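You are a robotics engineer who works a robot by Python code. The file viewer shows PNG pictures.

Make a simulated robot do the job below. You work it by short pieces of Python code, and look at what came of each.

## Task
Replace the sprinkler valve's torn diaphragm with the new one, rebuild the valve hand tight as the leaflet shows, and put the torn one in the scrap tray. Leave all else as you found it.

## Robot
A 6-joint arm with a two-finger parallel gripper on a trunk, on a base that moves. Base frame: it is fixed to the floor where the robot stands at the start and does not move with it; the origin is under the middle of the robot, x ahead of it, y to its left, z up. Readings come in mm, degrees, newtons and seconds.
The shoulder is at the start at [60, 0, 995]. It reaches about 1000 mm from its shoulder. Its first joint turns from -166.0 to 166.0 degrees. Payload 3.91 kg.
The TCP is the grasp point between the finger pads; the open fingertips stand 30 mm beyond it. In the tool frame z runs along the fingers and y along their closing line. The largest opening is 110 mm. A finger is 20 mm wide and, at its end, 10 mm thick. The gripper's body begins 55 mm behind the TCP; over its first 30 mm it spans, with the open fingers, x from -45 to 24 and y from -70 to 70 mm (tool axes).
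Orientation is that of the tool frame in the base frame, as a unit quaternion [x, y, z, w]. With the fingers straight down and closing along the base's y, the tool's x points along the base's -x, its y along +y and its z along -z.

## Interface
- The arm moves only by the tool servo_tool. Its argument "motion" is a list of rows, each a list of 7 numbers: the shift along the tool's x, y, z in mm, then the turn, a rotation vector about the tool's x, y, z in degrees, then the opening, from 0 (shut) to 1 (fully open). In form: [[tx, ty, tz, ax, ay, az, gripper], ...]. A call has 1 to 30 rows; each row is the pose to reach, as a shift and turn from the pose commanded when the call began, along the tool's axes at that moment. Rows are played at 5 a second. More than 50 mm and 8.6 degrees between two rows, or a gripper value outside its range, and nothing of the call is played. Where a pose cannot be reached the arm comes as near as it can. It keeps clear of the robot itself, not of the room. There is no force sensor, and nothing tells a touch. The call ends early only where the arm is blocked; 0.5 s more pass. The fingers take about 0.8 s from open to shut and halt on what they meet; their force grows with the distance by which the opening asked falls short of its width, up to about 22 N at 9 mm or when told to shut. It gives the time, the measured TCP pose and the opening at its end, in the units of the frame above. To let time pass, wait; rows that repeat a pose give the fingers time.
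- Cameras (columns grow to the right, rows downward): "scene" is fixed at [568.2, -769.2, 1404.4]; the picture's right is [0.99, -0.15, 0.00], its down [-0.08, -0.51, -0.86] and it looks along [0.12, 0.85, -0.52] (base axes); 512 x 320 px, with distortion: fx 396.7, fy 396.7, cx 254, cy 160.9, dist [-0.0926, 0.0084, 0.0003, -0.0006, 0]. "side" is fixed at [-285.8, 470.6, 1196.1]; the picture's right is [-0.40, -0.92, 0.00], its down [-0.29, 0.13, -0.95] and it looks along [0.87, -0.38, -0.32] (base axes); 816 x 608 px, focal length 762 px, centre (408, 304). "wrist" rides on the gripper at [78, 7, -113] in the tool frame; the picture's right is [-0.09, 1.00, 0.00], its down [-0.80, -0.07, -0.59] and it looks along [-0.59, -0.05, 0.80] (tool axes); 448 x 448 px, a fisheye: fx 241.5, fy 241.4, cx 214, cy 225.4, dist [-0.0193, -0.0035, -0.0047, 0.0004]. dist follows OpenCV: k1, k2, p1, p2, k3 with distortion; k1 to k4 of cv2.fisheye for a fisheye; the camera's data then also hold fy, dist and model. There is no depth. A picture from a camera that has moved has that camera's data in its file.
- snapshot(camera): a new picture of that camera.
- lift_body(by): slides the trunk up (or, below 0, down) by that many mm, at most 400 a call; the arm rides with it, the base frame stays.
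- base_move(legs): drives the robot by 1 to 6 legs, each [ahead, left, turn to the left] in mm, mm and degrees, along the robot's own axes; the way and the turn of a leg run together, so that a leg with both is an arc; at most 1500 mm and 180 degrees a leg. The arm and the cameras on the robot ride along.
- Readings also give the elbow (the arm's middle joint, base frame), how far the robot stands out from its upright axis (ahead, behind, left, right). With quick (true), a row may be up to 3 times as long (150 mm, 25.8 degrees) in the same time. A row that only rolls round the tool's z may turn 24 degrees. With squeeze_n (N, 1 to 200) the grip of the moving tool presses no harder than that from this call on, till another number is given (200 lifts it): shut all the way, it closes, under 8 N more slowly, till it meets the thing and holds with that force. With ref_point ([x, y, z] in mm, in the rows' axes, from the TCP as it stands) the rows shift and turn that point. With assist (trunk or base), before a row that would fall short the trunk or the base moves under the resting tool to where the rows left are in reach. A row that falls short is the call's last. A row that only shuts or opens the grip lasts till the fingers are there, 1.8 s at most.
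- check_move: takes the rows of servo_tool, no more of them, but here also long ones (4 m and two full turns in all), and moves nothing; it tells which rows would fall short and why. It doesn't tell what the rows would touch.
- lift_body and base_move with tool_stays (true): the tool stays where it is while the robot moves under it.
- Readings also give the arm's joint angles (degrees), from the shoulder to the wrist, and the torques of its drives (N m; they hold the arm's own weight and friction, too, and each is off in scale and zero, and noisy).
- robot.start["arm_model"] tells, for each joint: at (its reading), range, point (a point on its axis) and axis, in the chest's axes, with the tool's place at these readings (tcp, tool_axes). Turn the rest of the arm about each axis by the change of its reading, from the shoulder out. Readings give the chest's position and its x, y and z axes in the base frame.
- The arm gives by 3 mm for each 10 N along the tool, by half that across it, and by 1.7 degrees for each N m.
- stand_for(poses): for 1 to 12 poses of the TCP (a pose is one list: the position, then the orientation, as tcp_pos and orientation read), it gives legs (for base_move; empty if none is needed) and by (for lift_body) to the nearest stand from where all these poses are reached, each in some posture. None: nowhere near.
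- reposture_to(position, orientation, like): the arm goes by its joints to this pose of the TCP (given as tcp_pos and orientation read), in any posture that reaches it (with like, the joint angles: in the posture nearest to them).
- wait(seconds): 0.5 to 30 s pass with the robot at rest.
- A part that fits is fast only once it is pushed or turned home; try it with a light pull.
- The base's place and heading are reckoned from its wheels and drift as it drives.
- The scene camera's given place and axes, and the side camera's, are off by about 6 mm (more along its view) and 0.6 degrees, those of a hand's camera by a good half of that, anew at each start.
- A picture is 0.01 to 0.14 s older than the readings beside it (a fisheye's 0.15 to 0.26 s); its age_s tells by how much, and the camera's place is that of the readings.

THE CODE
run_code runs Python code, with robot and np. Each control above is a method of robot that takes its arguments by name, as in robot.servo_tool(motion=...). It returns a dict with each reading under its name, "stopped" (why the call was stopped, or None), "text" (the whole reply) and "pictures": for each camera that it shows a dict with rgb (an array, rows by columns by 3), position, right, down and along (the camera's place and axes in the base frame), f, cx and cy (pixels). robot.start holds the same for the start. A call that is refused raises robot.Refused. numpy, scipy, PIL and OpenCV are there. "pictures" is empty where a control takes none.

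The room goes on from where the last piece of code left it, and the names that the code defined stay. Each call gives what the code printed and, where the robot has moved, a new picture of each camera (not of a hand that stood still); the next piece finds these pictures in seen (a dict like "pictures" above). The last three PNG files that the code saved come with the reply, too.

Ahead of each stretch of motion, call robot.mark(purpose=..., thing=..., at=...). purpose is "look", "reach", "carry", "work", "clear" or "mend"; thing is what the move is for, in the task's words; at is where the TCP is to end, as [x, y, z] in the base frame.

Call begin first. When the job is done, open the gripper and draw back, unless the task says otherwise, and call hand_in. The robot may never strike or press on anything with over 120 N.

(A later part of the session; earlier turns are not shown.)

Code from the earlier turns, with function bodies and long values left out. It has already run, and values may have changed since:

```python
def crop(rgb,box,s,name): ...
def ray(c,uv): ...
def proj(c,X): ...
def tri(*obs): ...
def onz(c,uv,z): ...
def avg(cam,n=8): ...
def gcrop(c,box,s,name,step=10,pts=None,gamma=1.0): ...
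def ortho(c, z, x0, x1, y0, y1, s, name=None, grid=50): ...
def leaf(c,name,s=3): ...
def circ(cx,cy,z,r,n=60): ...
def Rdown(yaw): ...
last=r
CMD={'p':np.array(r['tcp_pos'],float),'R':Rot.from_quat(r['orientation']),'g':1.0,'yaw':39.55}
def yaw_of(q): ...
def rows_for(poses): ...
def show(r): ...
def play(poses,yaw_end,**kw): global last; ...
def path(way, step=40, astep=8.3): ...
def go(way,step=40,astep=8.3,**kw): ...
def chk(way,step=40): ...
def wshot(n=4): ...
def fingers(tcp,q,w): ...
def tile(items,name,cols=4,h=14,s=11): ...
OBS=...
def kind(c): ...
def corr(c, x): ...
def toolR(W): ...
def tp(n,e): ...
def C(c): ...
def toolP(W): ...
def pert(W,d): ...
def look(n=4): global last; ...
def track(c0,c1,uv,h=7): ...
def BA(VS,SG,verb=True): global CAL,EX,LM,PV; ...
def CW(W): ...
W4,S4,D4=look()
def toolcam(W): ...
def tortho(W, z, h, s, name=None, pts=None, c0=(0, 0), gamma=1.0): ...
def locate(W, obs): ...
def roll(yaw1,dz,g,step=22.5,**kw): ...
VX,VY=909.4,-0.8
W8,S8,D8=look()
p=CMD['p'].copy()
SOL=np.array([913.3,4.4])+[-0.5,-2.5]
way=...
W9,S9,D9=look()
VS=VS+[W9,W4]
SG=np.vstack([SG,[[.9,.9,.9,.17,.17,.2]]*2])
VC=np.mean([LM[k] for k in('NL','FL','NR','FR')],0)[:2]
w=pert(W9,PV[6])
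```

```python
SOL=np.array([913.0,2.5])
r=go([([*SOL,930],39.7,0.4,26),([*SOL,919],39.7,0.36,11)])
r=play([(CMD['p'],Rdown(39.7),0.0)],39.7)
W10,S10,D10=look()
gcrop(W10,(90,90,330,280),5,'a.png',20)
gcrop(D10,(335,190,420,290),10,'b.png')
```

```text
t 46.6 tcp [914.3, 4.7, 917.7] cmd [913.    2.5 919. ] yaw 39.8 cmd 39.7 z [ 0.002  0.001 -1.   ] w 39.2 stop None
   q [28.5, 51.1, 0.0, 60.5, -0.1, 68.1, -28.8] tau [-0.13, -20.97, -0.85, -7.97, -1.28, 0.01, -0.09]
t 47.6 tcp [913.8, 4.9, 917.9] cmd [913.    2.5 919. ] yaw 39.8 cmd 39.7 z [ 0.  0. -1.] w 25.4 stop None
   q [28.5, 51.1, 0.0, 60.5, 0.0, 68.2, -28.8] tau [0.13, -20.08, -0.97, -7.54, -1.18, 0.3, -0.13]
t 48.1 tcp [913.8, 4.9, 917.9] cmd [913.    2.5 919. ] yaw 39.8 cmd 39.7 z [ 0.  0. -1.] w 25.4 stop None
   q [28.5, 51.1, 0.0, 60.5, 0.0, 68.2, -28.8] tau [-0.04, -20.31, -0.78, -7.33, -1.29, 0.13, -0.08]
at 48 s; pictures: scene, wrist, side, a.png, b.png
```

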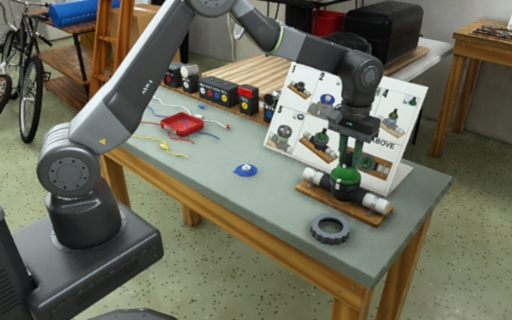

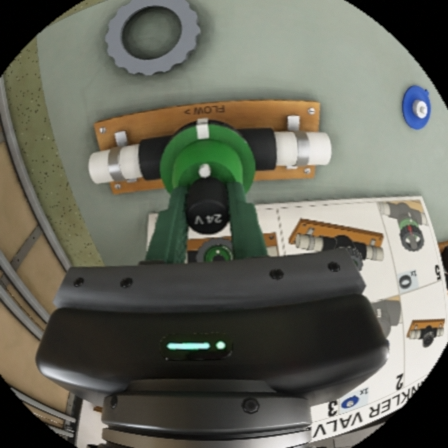

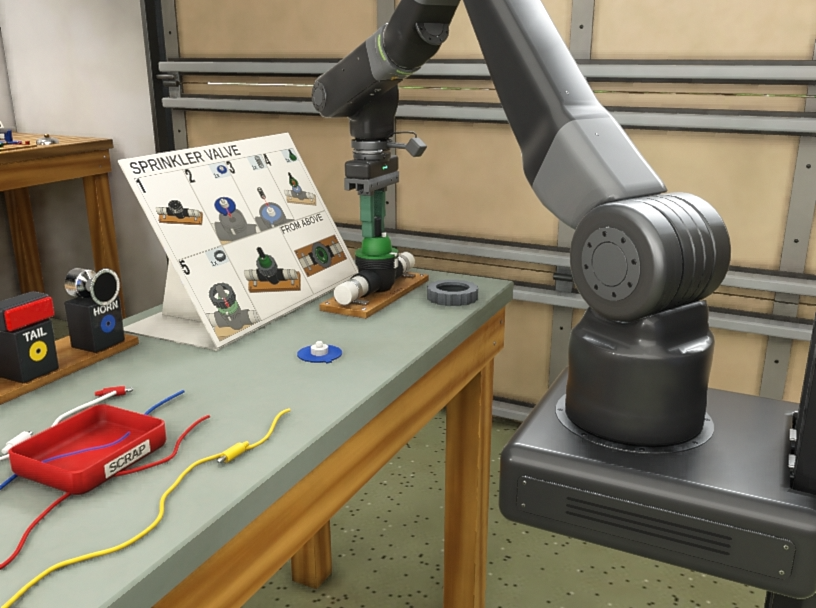

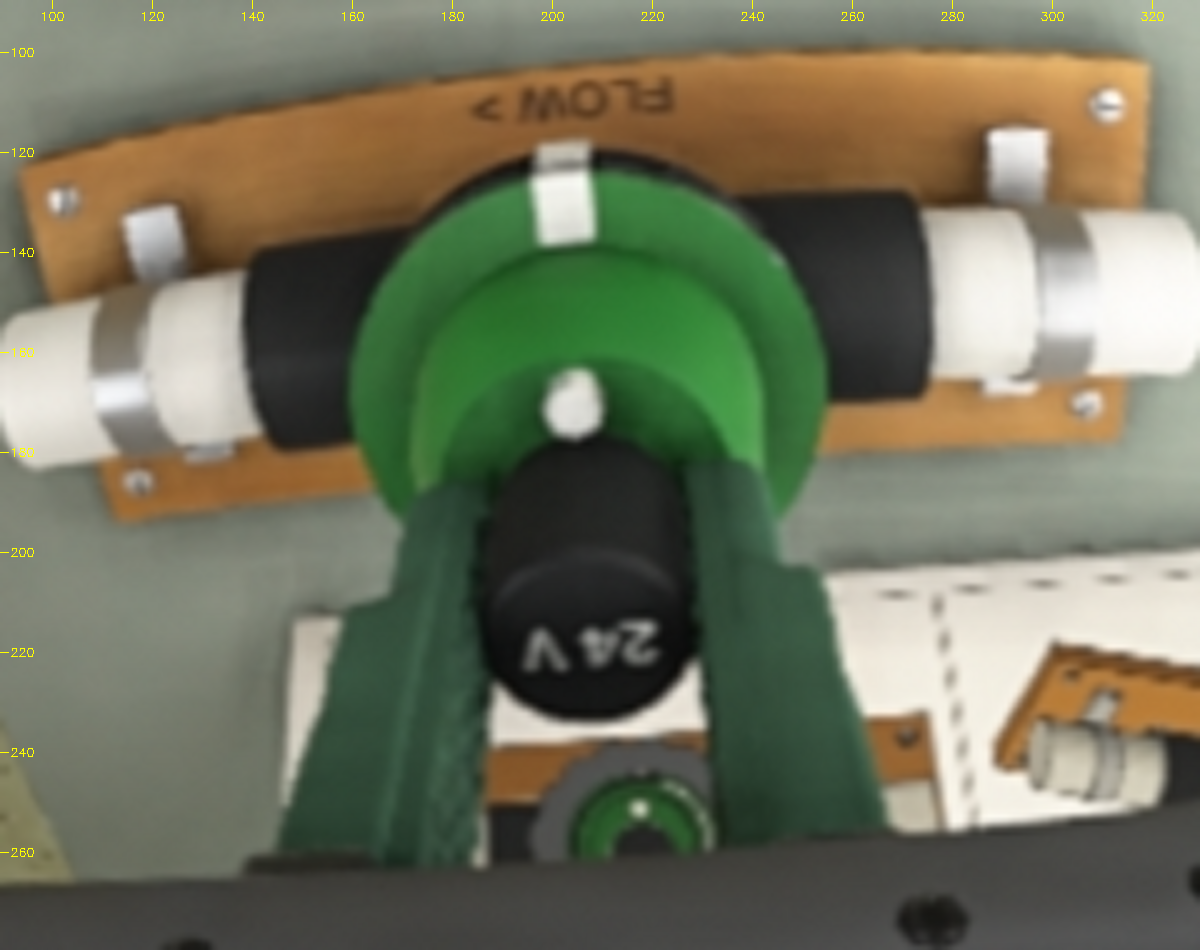

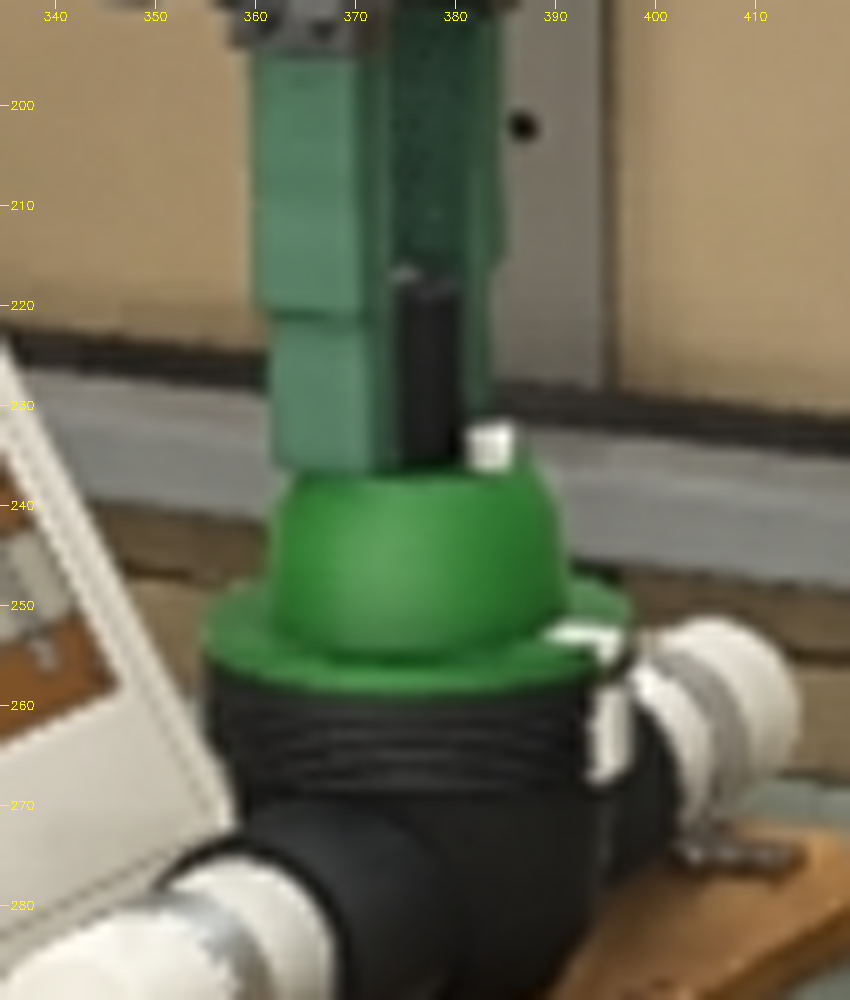

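```python
w10=locate(W10,{'NR':(102,129.6),'NL':(311,110.4),'FR':(117,186),'FL':(306.6,170.3)})
BON=np.array([768.,-5.])
robot.mark(purpose="carry",thing="valve's bonnet",at=[768,-5,850])
r=go([([*SOL,928],39.7,0,3),([*SOL,952],39.7,0,8),([*SOL,975],39.7,0,12)])
W11,S11,D11=look()
gcrop(W11,(90,60,330,280),5,'a.png',20)
gcrop(D11,(335,170,420,290),9,'b.png',gamma=0.7)
gcrop(S11,(315,115,385,205),11,'c.png',gamma=0.7)
```

```text
pert [ 1.1   0.01 -0.33  0.01 -0.02  0.04] res [ 0.1 -0.1 -0.2  0.   0.   0.1  0.1  0. ] tool [914.    5.6 918.8] CMD-tool [-1.  -3.1  0.2]
t 50.2 tcp [913.1, 4.2, 977.2] cmd [913.    2.5 975. ] yaw 39.8 cmd 39.7 z [ 0.001  0.003 -1.   ] w 25.4 stop None
   q [28.5, 47.5, 0.0, 57.2, 0.0, 75.2, -28.8] tau [-0.45, -20.87, -0.97, -8.65, -1.53, -0.04, -0.03]
t 50.7 tcp [913.3, 4.8, 977.7] cmd [913.    2.5 975. ] yaw 39.8 cmd 39.7 z [ 0.002  0.001 -1.   ] w 25.4 stop None
   q [28.5, 47.4, 0.0, 57.3, 0.0, 75.1, -28.8] tau [-0.06, -20.98, -0.85, -8.78, -1.5, 0.08, -0.09]
at 51 s; pictures: scene, wrist, side, a.png, b.png, c.png
```

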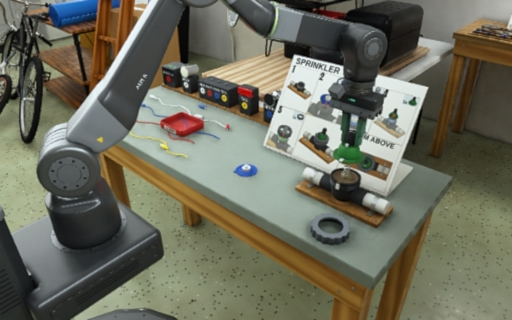

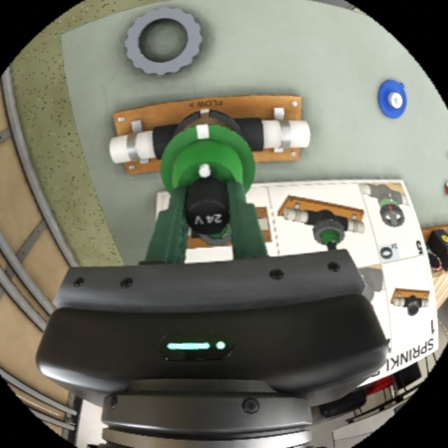

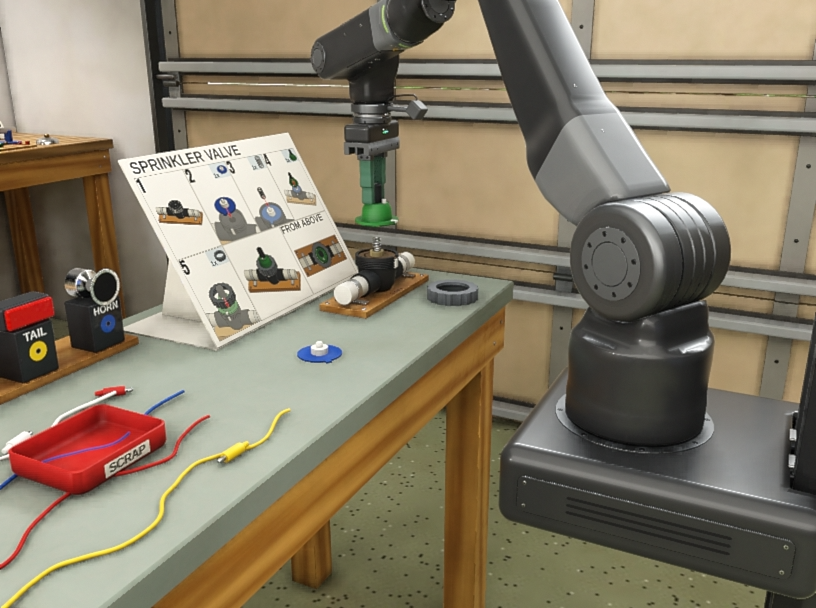

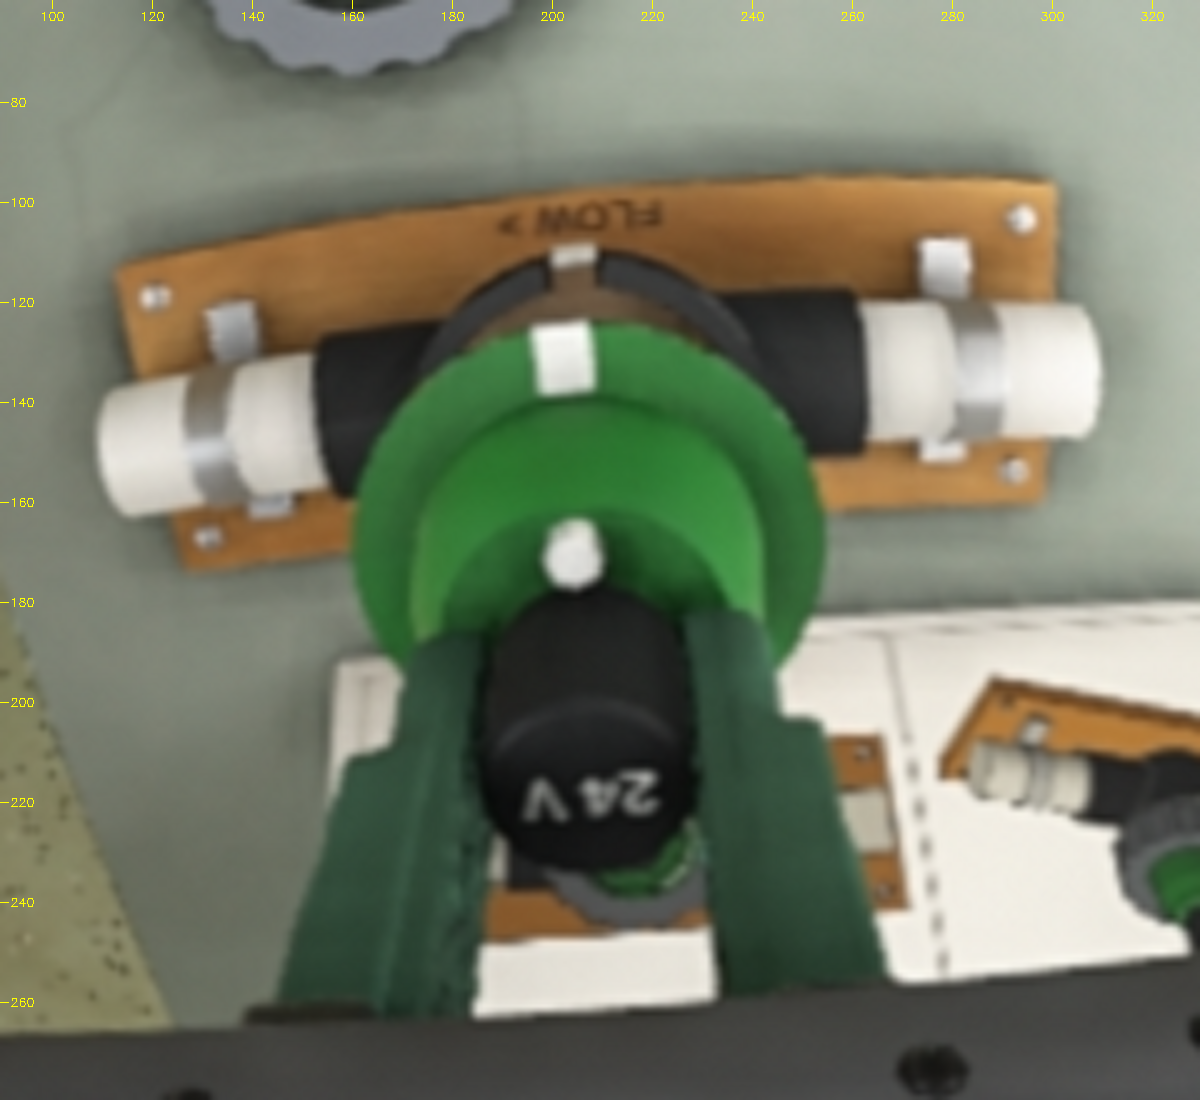

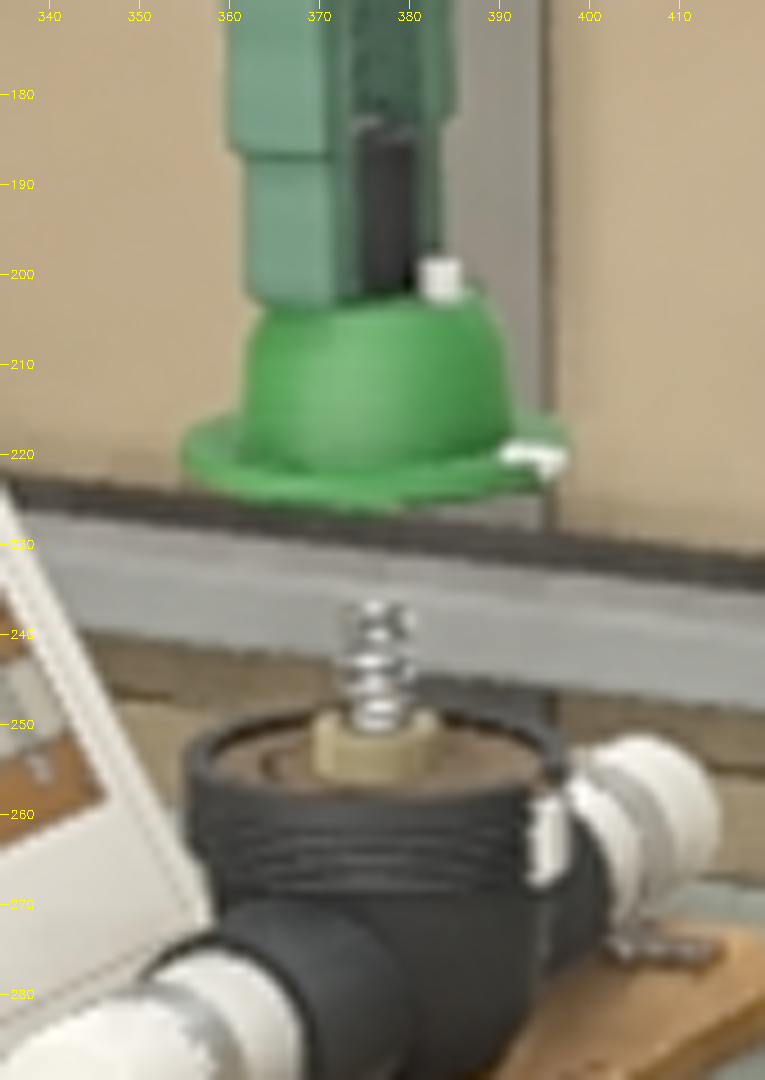

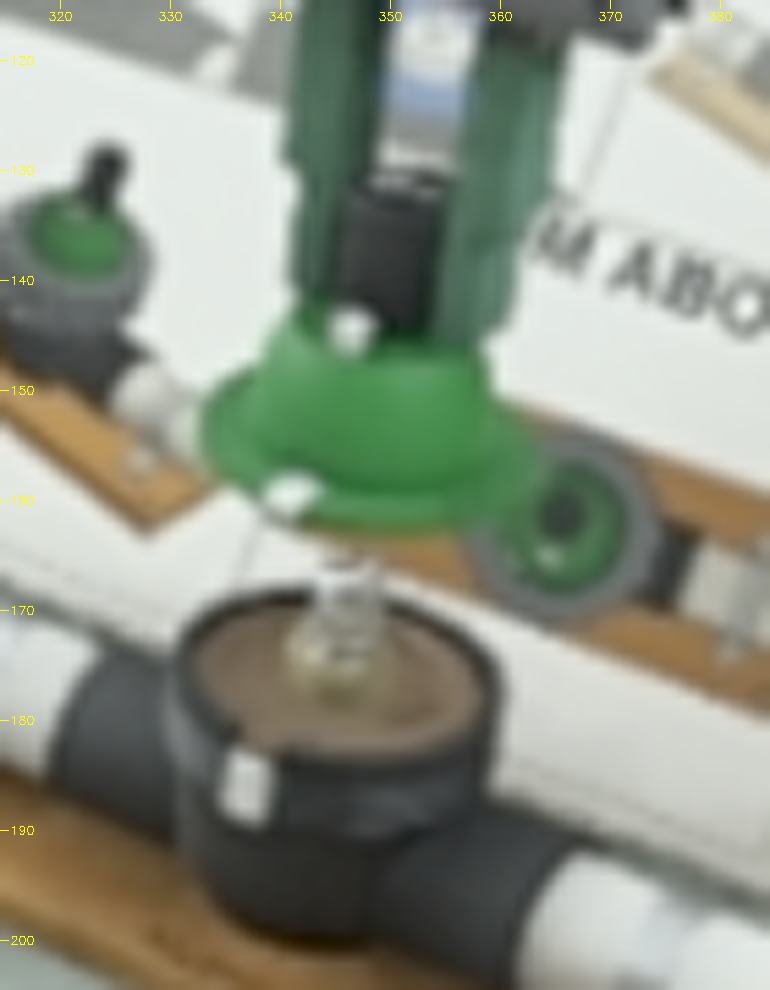

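```python
way=[([880,0.8,978],39.7,0),([840,-1.3,972],39.7,0,45),([800,-3.3,950],39.7,0,47),([775,-4.6,915],39.7,0,45),([768,-5,878],39.7,0),([768,-5,856],39.7,0,22),([768,-5,848],39.7,0,4)]
r=go(way)
W12,S12,D12=look()
gcrop(D12,(370,230,470,330),9,'b.png',pts=proj(C(D12),circ(*(toolP(W12)[:2]-4*np.array([.769,.639])),780,37.5)))
```

```text
t 52.7 tcp [767.6, -4.1, 850.1] cmd [768.  -5. 848.] yaw 39.8 cmd 39.7 z [ 0.002  0.001 -1.   ] w 25.4 stop None
   q [26.1, 42.5, 0.0, 92.6, -0.1, 44.7, -26.4] tau [-0.08, -16.41, -0.41, -5.42, -1.06, 0.2, -0.06]
t 53.2 tcp [767.6, -4.1, 850.1] cmd [768.  -5. 848.] yaw 39.8 cmd 39.7 z [ 0.002  0.001 -1.   ] w 25.4 stop None
   q [26.1, 42.5, 0.0, 92.6, -0.1, 44.8, -26.4] tau [-0.14, -16.88, -0.86, -5.55, -1.05, 0.11, -0.1]
at 53 s; pictures: scene, wrist, side, b.png
```

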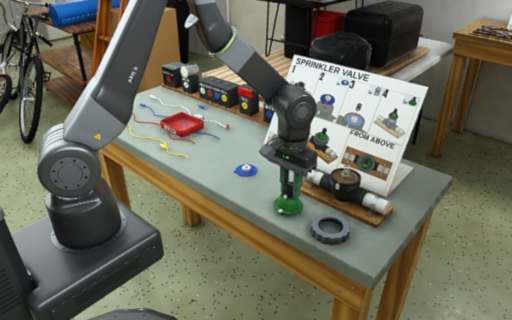

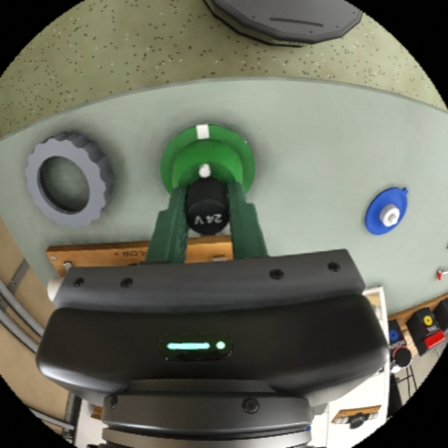

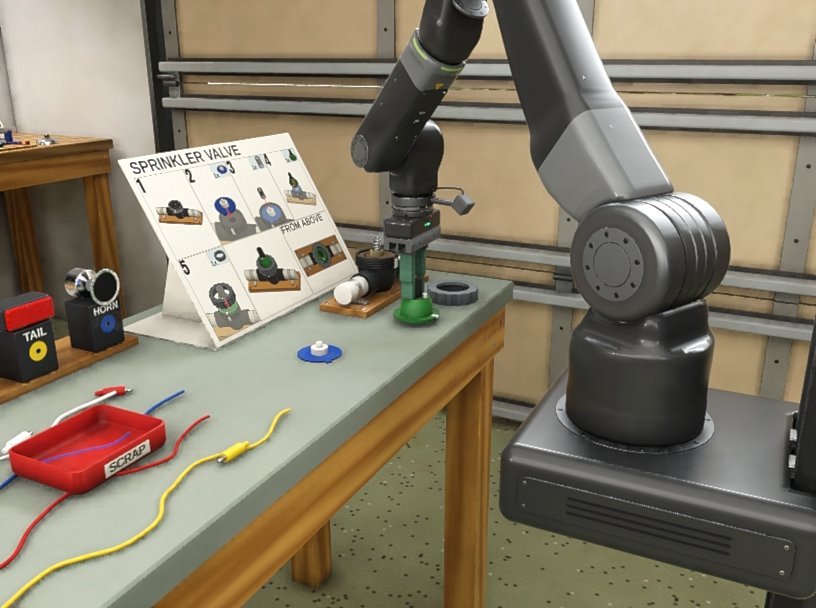

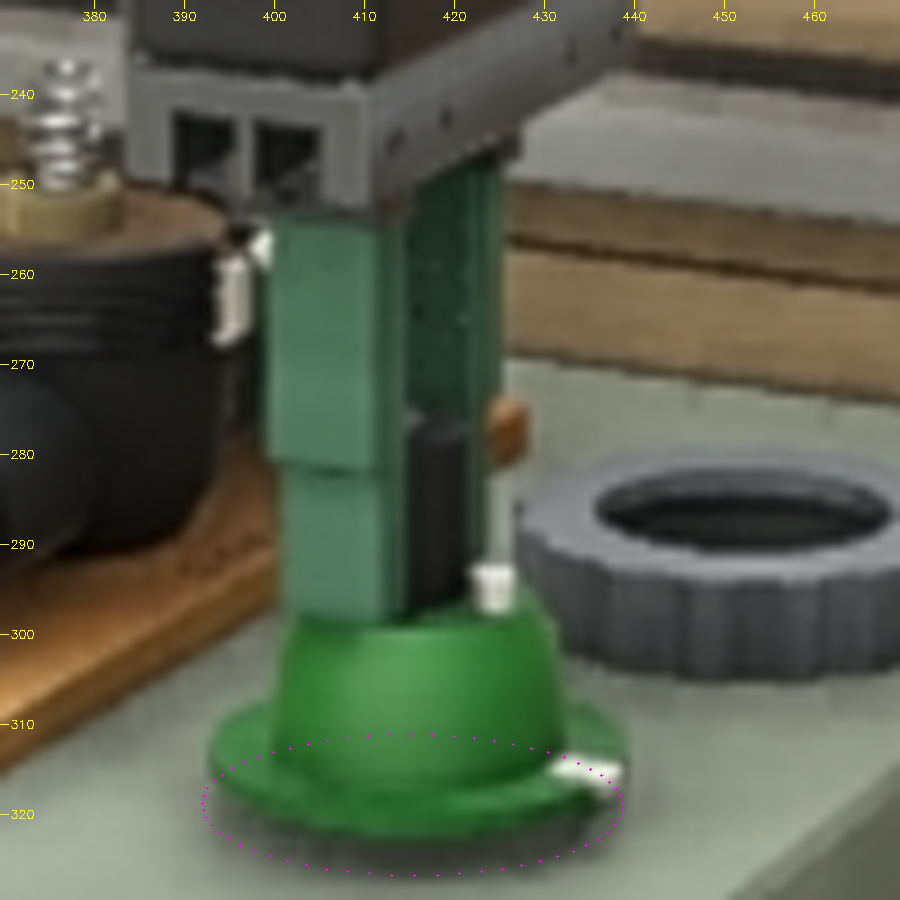

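```python
def lower_until(z_first,z_min,dz=1.5,thr=1.3,base=None):
    base=last['joint torques'][1] if base is None else base
    z=z_first
    while True:
        r=play([(np.array([*CMD['p'][:2],z]),CMD['R'],CMD['g'])],CMD['yaw'])
        if r['joint torques'][1]-base>thr or z<=z_min: return r
        z=max(z_min,z-dz)
r=lower_until(844.5,841,1.5,1.0,-16.65)
D=avg('side',4);gcrop(D,(370,230,470,330),9,'b.png',pts=proj(C(D12),circ(*(toolP(W12)[:2]-4*np.array([.769,.639])),780,37.5)))
```

```text
t 53.6 tcp [768.9, -4.1, 846.7] cmd [768.   -5.  844.5] yaw 39.8 cmd 39.7 z [ 0.  0. -1.] w 25.4 stop None
   q [26.1, 42.9, 0.0, 92.6, -0.1, 44.4, -26.4] tau [-0.68, -17.07, -0.57, -5.28, -1.15, 0.02, -0.04]
t 54.1 tcp [767.2, -3.7, 845.2] cmd [768.  -5. 843.] yaw 39.8 cmd 39.7 z [ 0.  0. -1.] w 25.4 stop None
   q [26.1, 43.0, 0.0, 92.7, -0.1, 44.2, -26.4] tau [0.14, -15.97, -0.89, -5.65, -0.92, -0.09, -0.12]
t 54.6 tcp [767.1, -3.1, 845.0] cmd [768.   -5.  841.5] yaw 39.9 cmd 39.7 z [-0.002 -0.001 -1.   ] w 25.4 stop None
   q [26.1, 43.2, 0.0, 92.4, 0.1, 44.5, -26.5] tau [-0.37, -14.54, -0.59, -5.3, -1.1, -0.49, 0.01]
at 55 s; pictures: scene, wrist, side, b.png
```

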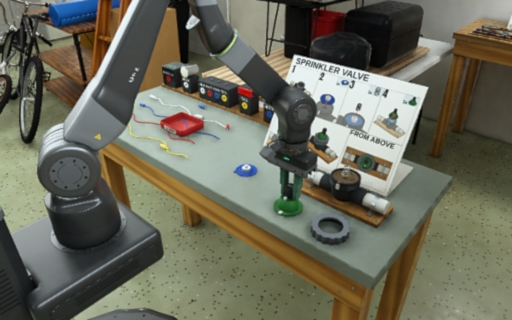

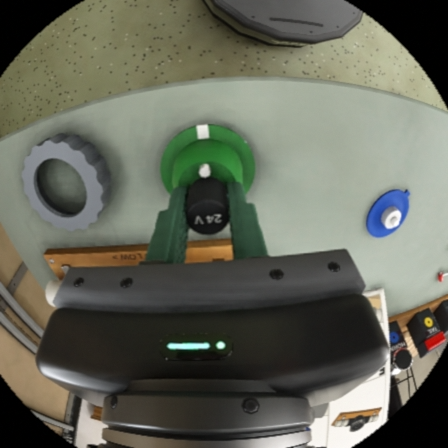

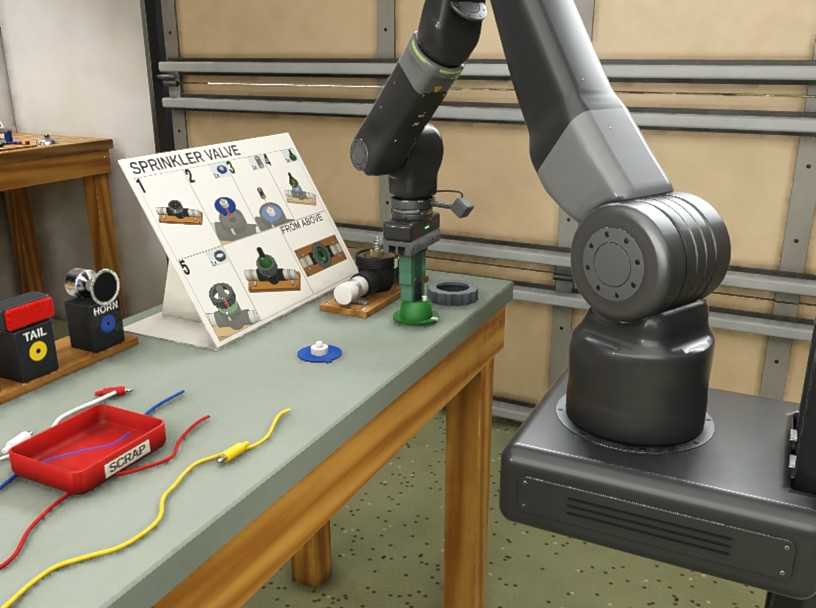

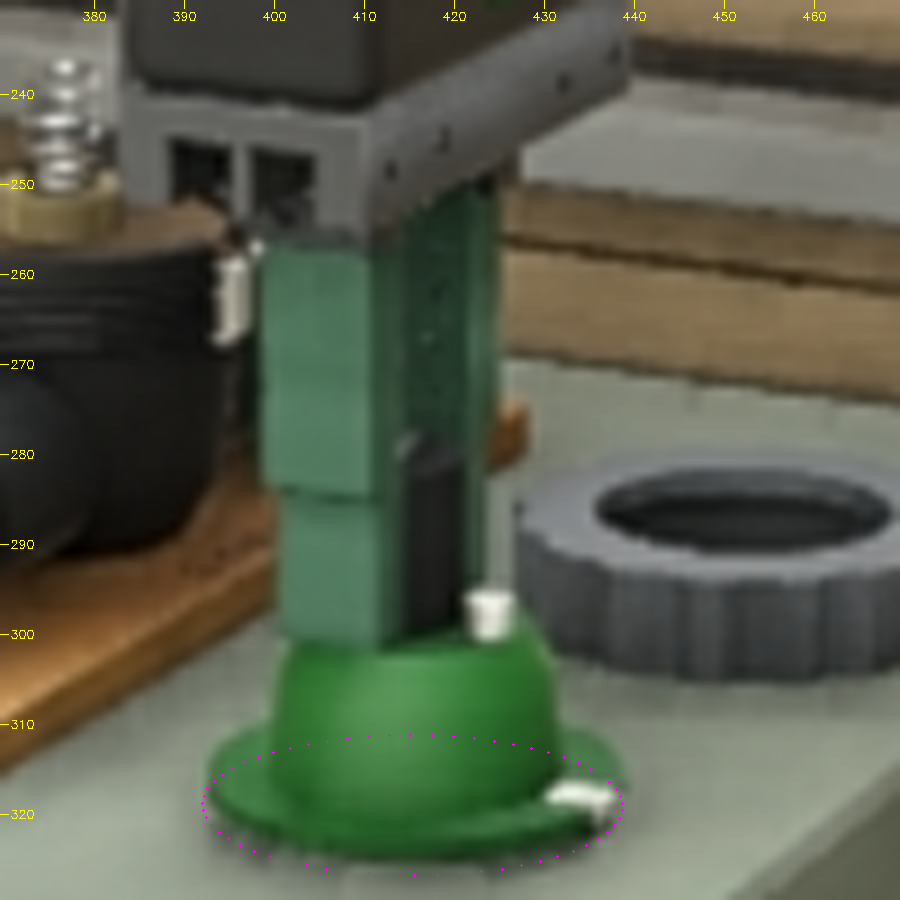

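```python
robot.mark(purpose="clear",thing="valve's bonnet",at=[768,-5,890])
p=np.array([768,-5,843.])
play([(p,Rdown(39.7),0.0),(p,Rdown(39.7),0.38),(p+[0,0,18],Rdown(39.7),0.38),(p+[0,0,45],Rdown(39.7),0.38)],39.7)
SP=np.array([909.6,-0.7])
robot.mark(purpose="reach",thing="spring",at=[*SP,895])
r=go([([790,-4.3,920],39.7,0.38),([830,-3,935],39.7,0.36,45),([875,-1.7,935],39.7,0.34,46),([*SP,928],39.7,0.32)])
W13,S13,D13=look()
gcrop(W13,(90,80,330,240),5,'a.png',20,gamma=0.8)
gcrop(D13,(345,200,410,280),12,'b.png',gamma=0.8)
```

```text
t 56.4 tcp [768.7, -2.9, 888.4] cmd [768.  -5. 888.] yaw 39.9 cmd 39.7 z [-0.002 -0.001 -1.   ] w 42.1 stop None
   q [26.1, 38.6, 0.0, 91.0, 0.1, 50.5, -26.5] tau [-0.54, -15.24, -0.7, -6.33, -1.04, 0.1, -0.08]
t 57.7 tcp [908.5, 3.7, 928.7] cmd [909.6  -0.7 928. ] yaw 39.9 cmd 39.7 z [ 0.003 -0.001 -1.   ] w 35.1 stop None
   q [28.4, 49.7, 0.0, 61.4, -0.1, 68.8, -28.8] tau [-0.18, -21.06, -0.56, -7.91, -1.42, 0.04, -0.05]
t 58.2 tcp [908.6, 3.2, 928.7] cmd [909.6  -0.7 928. ] yaw 39.9 cmd 39.7 z [ 0.004 -0.001 -1.   ] w 35.1 stop None
   q [28.4, 49.6, 0.0, 61.5, -0.1, 68.5, -28.8] tau [-0.19, -21.14, -0.79, -7.73, -1.36, -0.08, -0.06]
at 58 s; pictures: scene, wrist, side, a.png, b.png
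```

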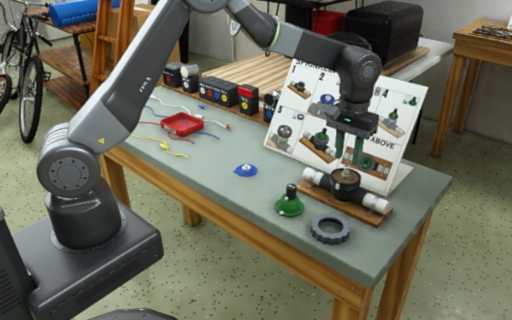

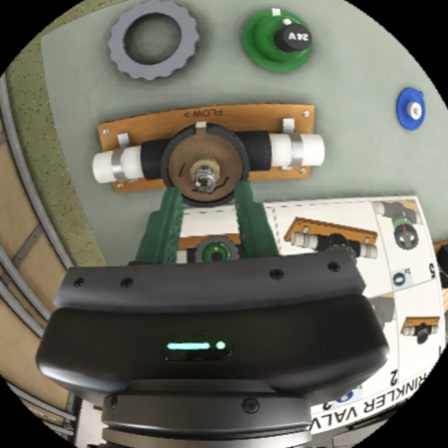

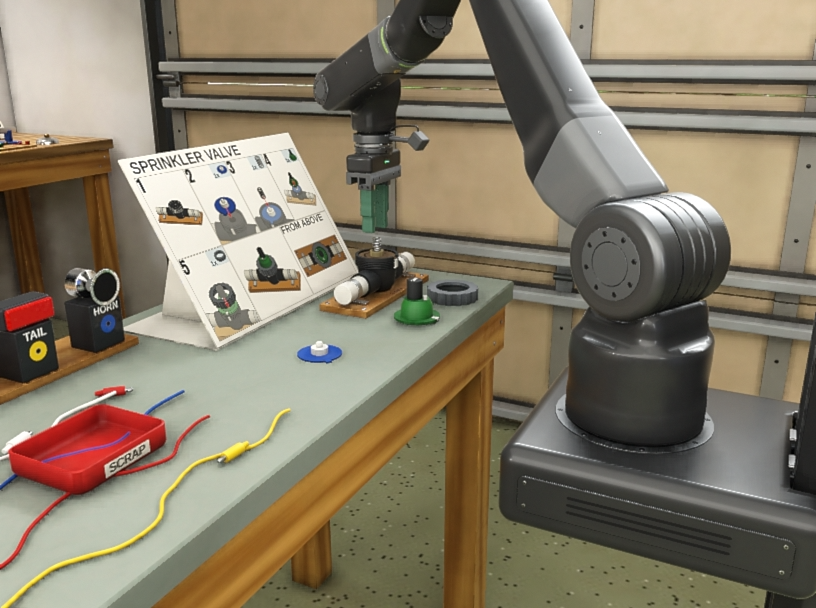

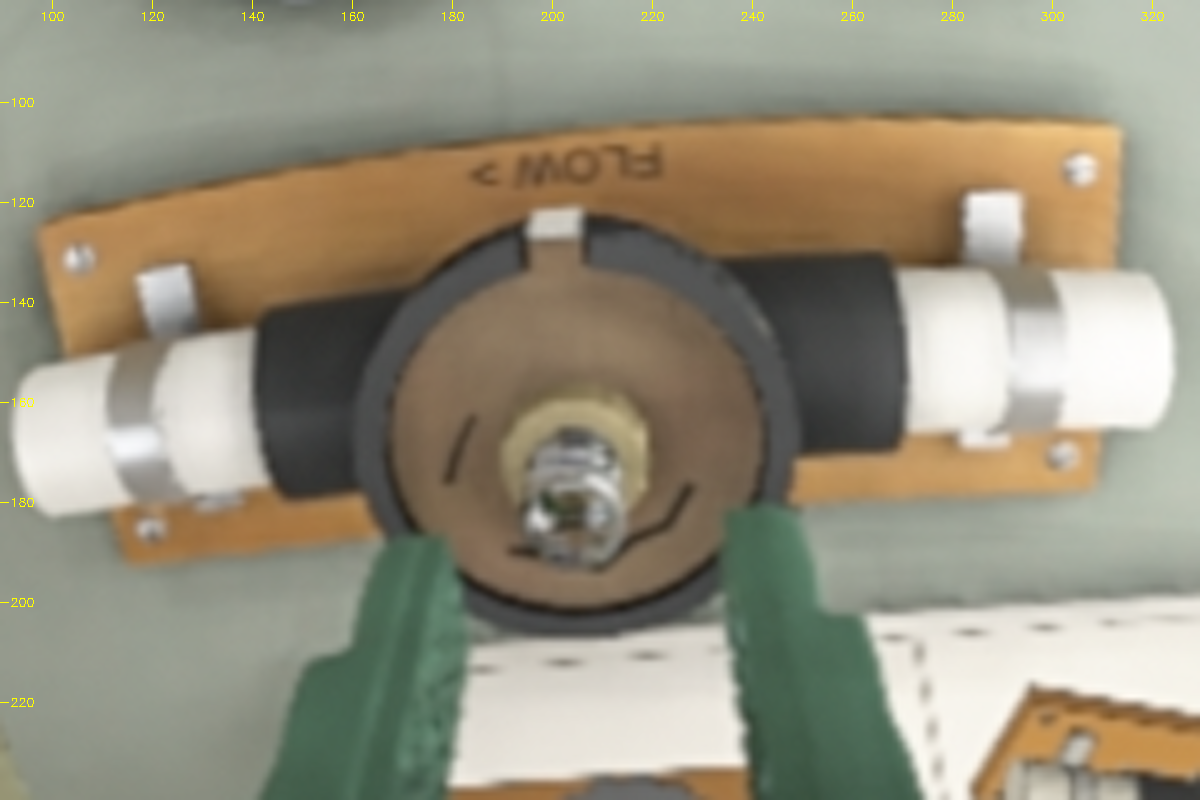

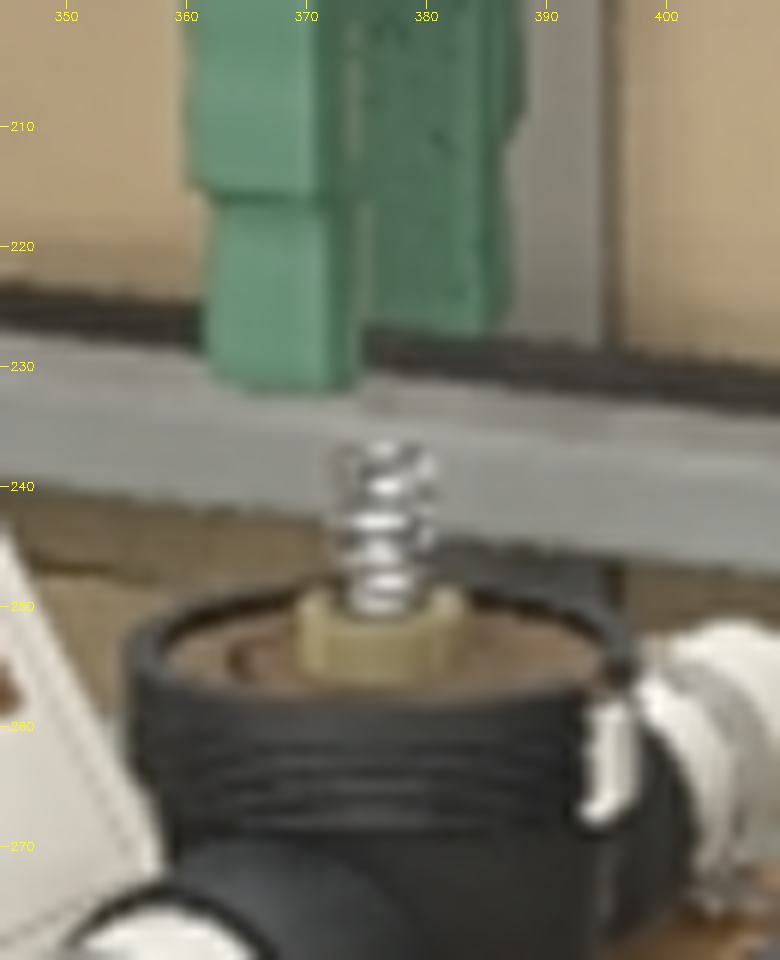

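```python
w13=locate(W13,{'NR':(105,131.2),'NL':(305.4,113.3),'FR':(119.4,185.2),'FL':(301.8,170.4)})
print('axis in tool',toolR(w13).inv().apply([*VC,885]-toolP(w13)))
pts=np.vstack([circ(*VC,854,37.3),circ(*VC,854,32),circ(*VC,861,12),circ(*VC,885,7,30)])
gcrop(W13,(150,110,260,215),10,'a.png',20,gamma=0.8,pts=proj(C(w13),pts))
gcrop(D13,(345,220,410,280),14,'b.png',gamma=0.8,pts=proj(C(D13),pts))
ortho(C(w13),853,VC[0]-45,VC[0]+45,VC[1]-45,VC[1]+45,10,'c.png',10);
```

```text
pert [-0.96  0.73 -0.05  0.02 -0.01  0.09] res [ 0.2 -0.   0.  -0.3 -0.1  0.1 -0.1  0.2] tool [908.3   4.5 929.4] CMD-tool [ 1.3 -5.2 -1.4]
axis in tool [ 0.35875721 -3.23383279 44.44320037]
at 58 s; pictures: a.png, b.png, c.png
```

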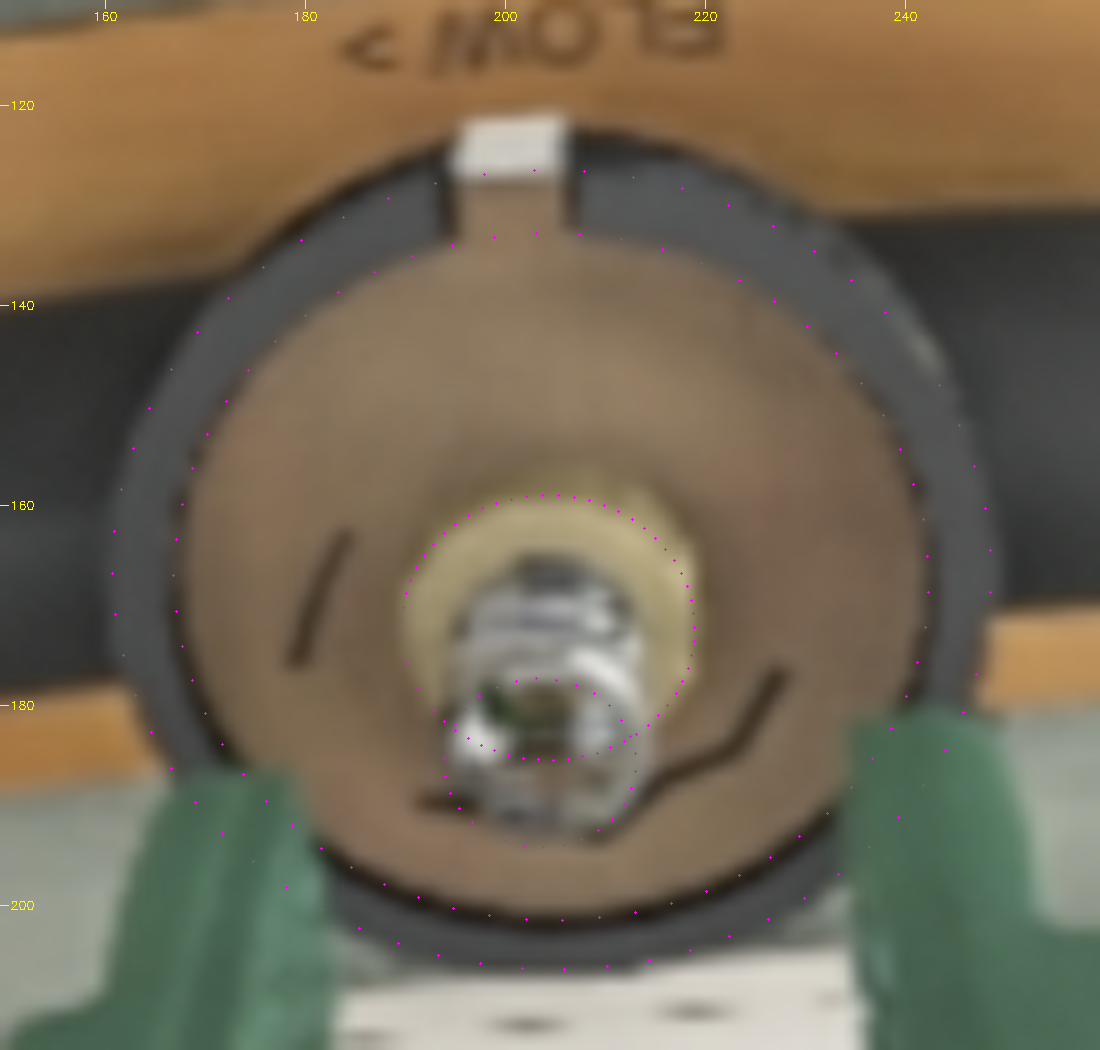

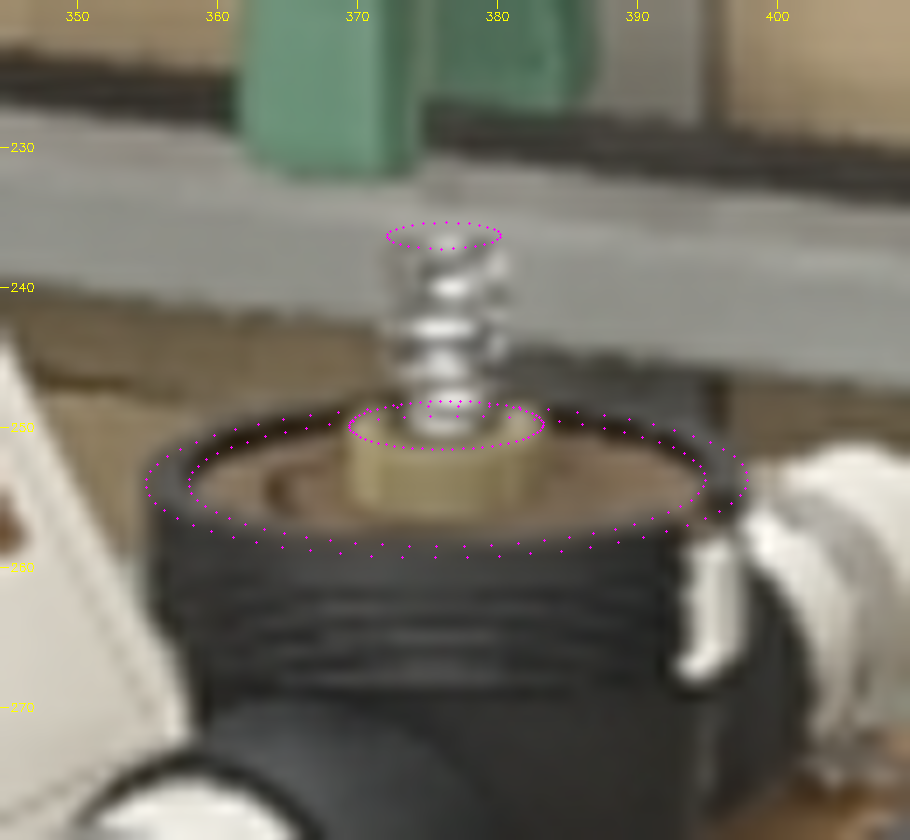

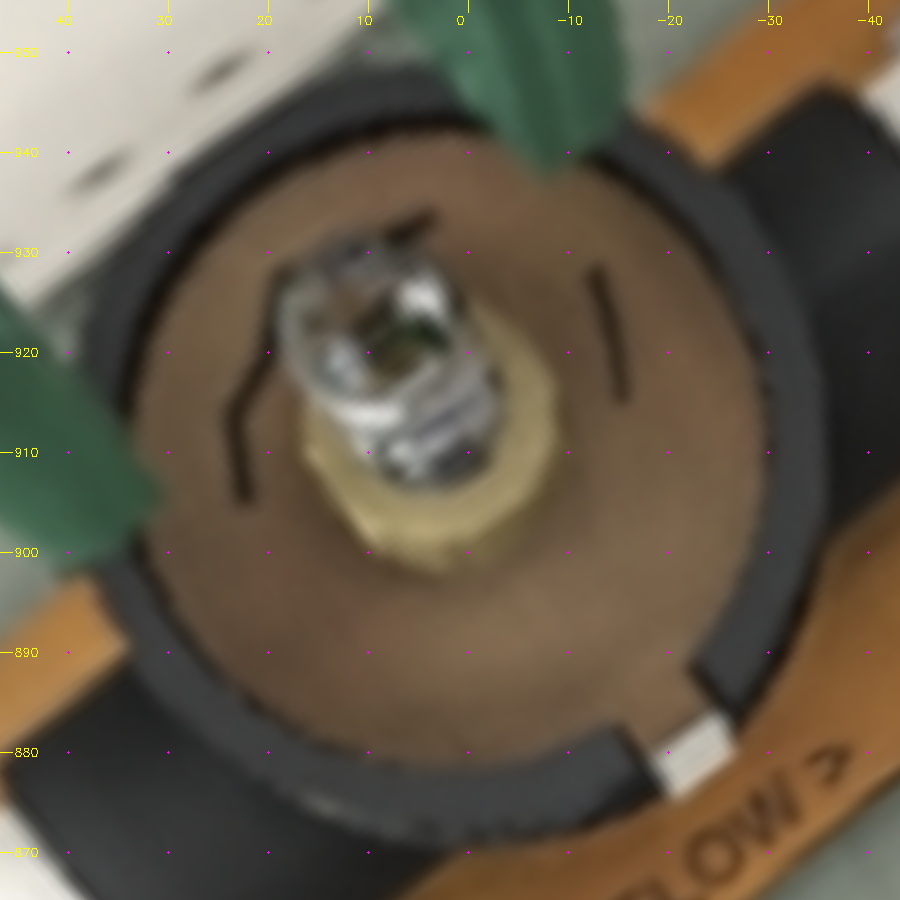

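```python
SP=np.array([911.3,-3.3])
r=go([([*SP,915],39.7,0.3,13),([*SP,895],39.7,0.26,10)])
W14,S14,D14=look()
gcrop(W14,(80,100,340,250),5,'a.png',20,gamma=0.8)
def findscrews(W,names=('NR','NL','FR','FL'),c=None):
    # subpixel centre of the grey screw heads on the orange board
    out={}; c=C(W) if c is None else c
    rgb=W['rgb'].astype(float)
    for k in names:
        u,v=proj(c,LM[k]); rad=3.3*241/np.linalg.norm(LM[k]-c['position'])
        for it in range(4):
            Y,X=np.mgrid[int(v)-10:int(v)+11,int(u)-10:int(u)+11]
            pch=rgb[Y,X]; sat=(pch[...,0]-pch[...,2])/(pch[...,0]+1)
            rr=np.hypot(X-u,Y-v)
            wgt=np.clip((0.5-sat)/0.3,0,1)*(rr<rad+(2.5 if it<2 else 1.3))
            if wgt.sum()<3: break
            u,v=(wgt*X).sum()/wgt.sum(),(wgt*Y).sum()/wgt.sum()
        out[k]=(round(u,2),round(v,2))
    return out
print(findscrews(W13))
o=findscrews(W14);print(o)
w14=locate(W14,o); print('axis in tool',toolR(w14).inv().apply([*VC,875]-toolP(w14)))
tile([(W14,uv,k) for k,uv in o.items()],'b.png')
```

```text
t 59.3 tcp [911.7, -2.9, 896.0] cmd [911.3  -3.3 895. ] yaw 39.9 cmd 39.7 z [ 0.  0. -1.] w 28.3 stop None
   q [29.0, 52.3, 0.0, 62.2, -0.1, 65.4, -29.4] tau [-0.12, -21.72, -0.63, -7.24, -1.28, -0.02, -0.1]
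t 59.8 tcp [911.8, -2.9, 896.4] cmd [911.3  -3.3 895. ] yaw 39.9 cmd 39.7 z [ 0.  0. -1.] w 28.3 stop None
   q [29.0, 52.3, 0.0, 62.2, -0.1, 65.4, -29.4] tau [0.03, -21.51, -0.66, -7.17, -1.32, 0.03, -0.06]
{'NR': (np.float64(105.33), np.float64(131.44)), 'NL': (np.float64(305.68), np.float64(113.37)), 'FR': (np.float64(119.65), np.float64(184.91)), 'FL': (np.float64(302.17), np.float64(170.45))}
{'NR': (np.float64(98.6), np.float64(140.71)), 'NL': (np.float64(322.67), np.float64(121.97)), 'FR': (np.float64(115.59), np.float64(197.23)), 'FL': (np.float64(315.87), np.float64(182.42))}
pert [-0.51 -0.44  2.03  0.09 -0.16  0.15] res [ 0.3 -1.3 -0.3 -1.1  0.1  1.6 -0.   1.2] tool [911.6  -1.2 897.9] CMD-tool [-0.3 -2.1 -2.9]
axis in tool [-0.87500638  3.18661505 22.91492874]
at 60 s; pictures: scene, wrist, side, a.png, b.png
```

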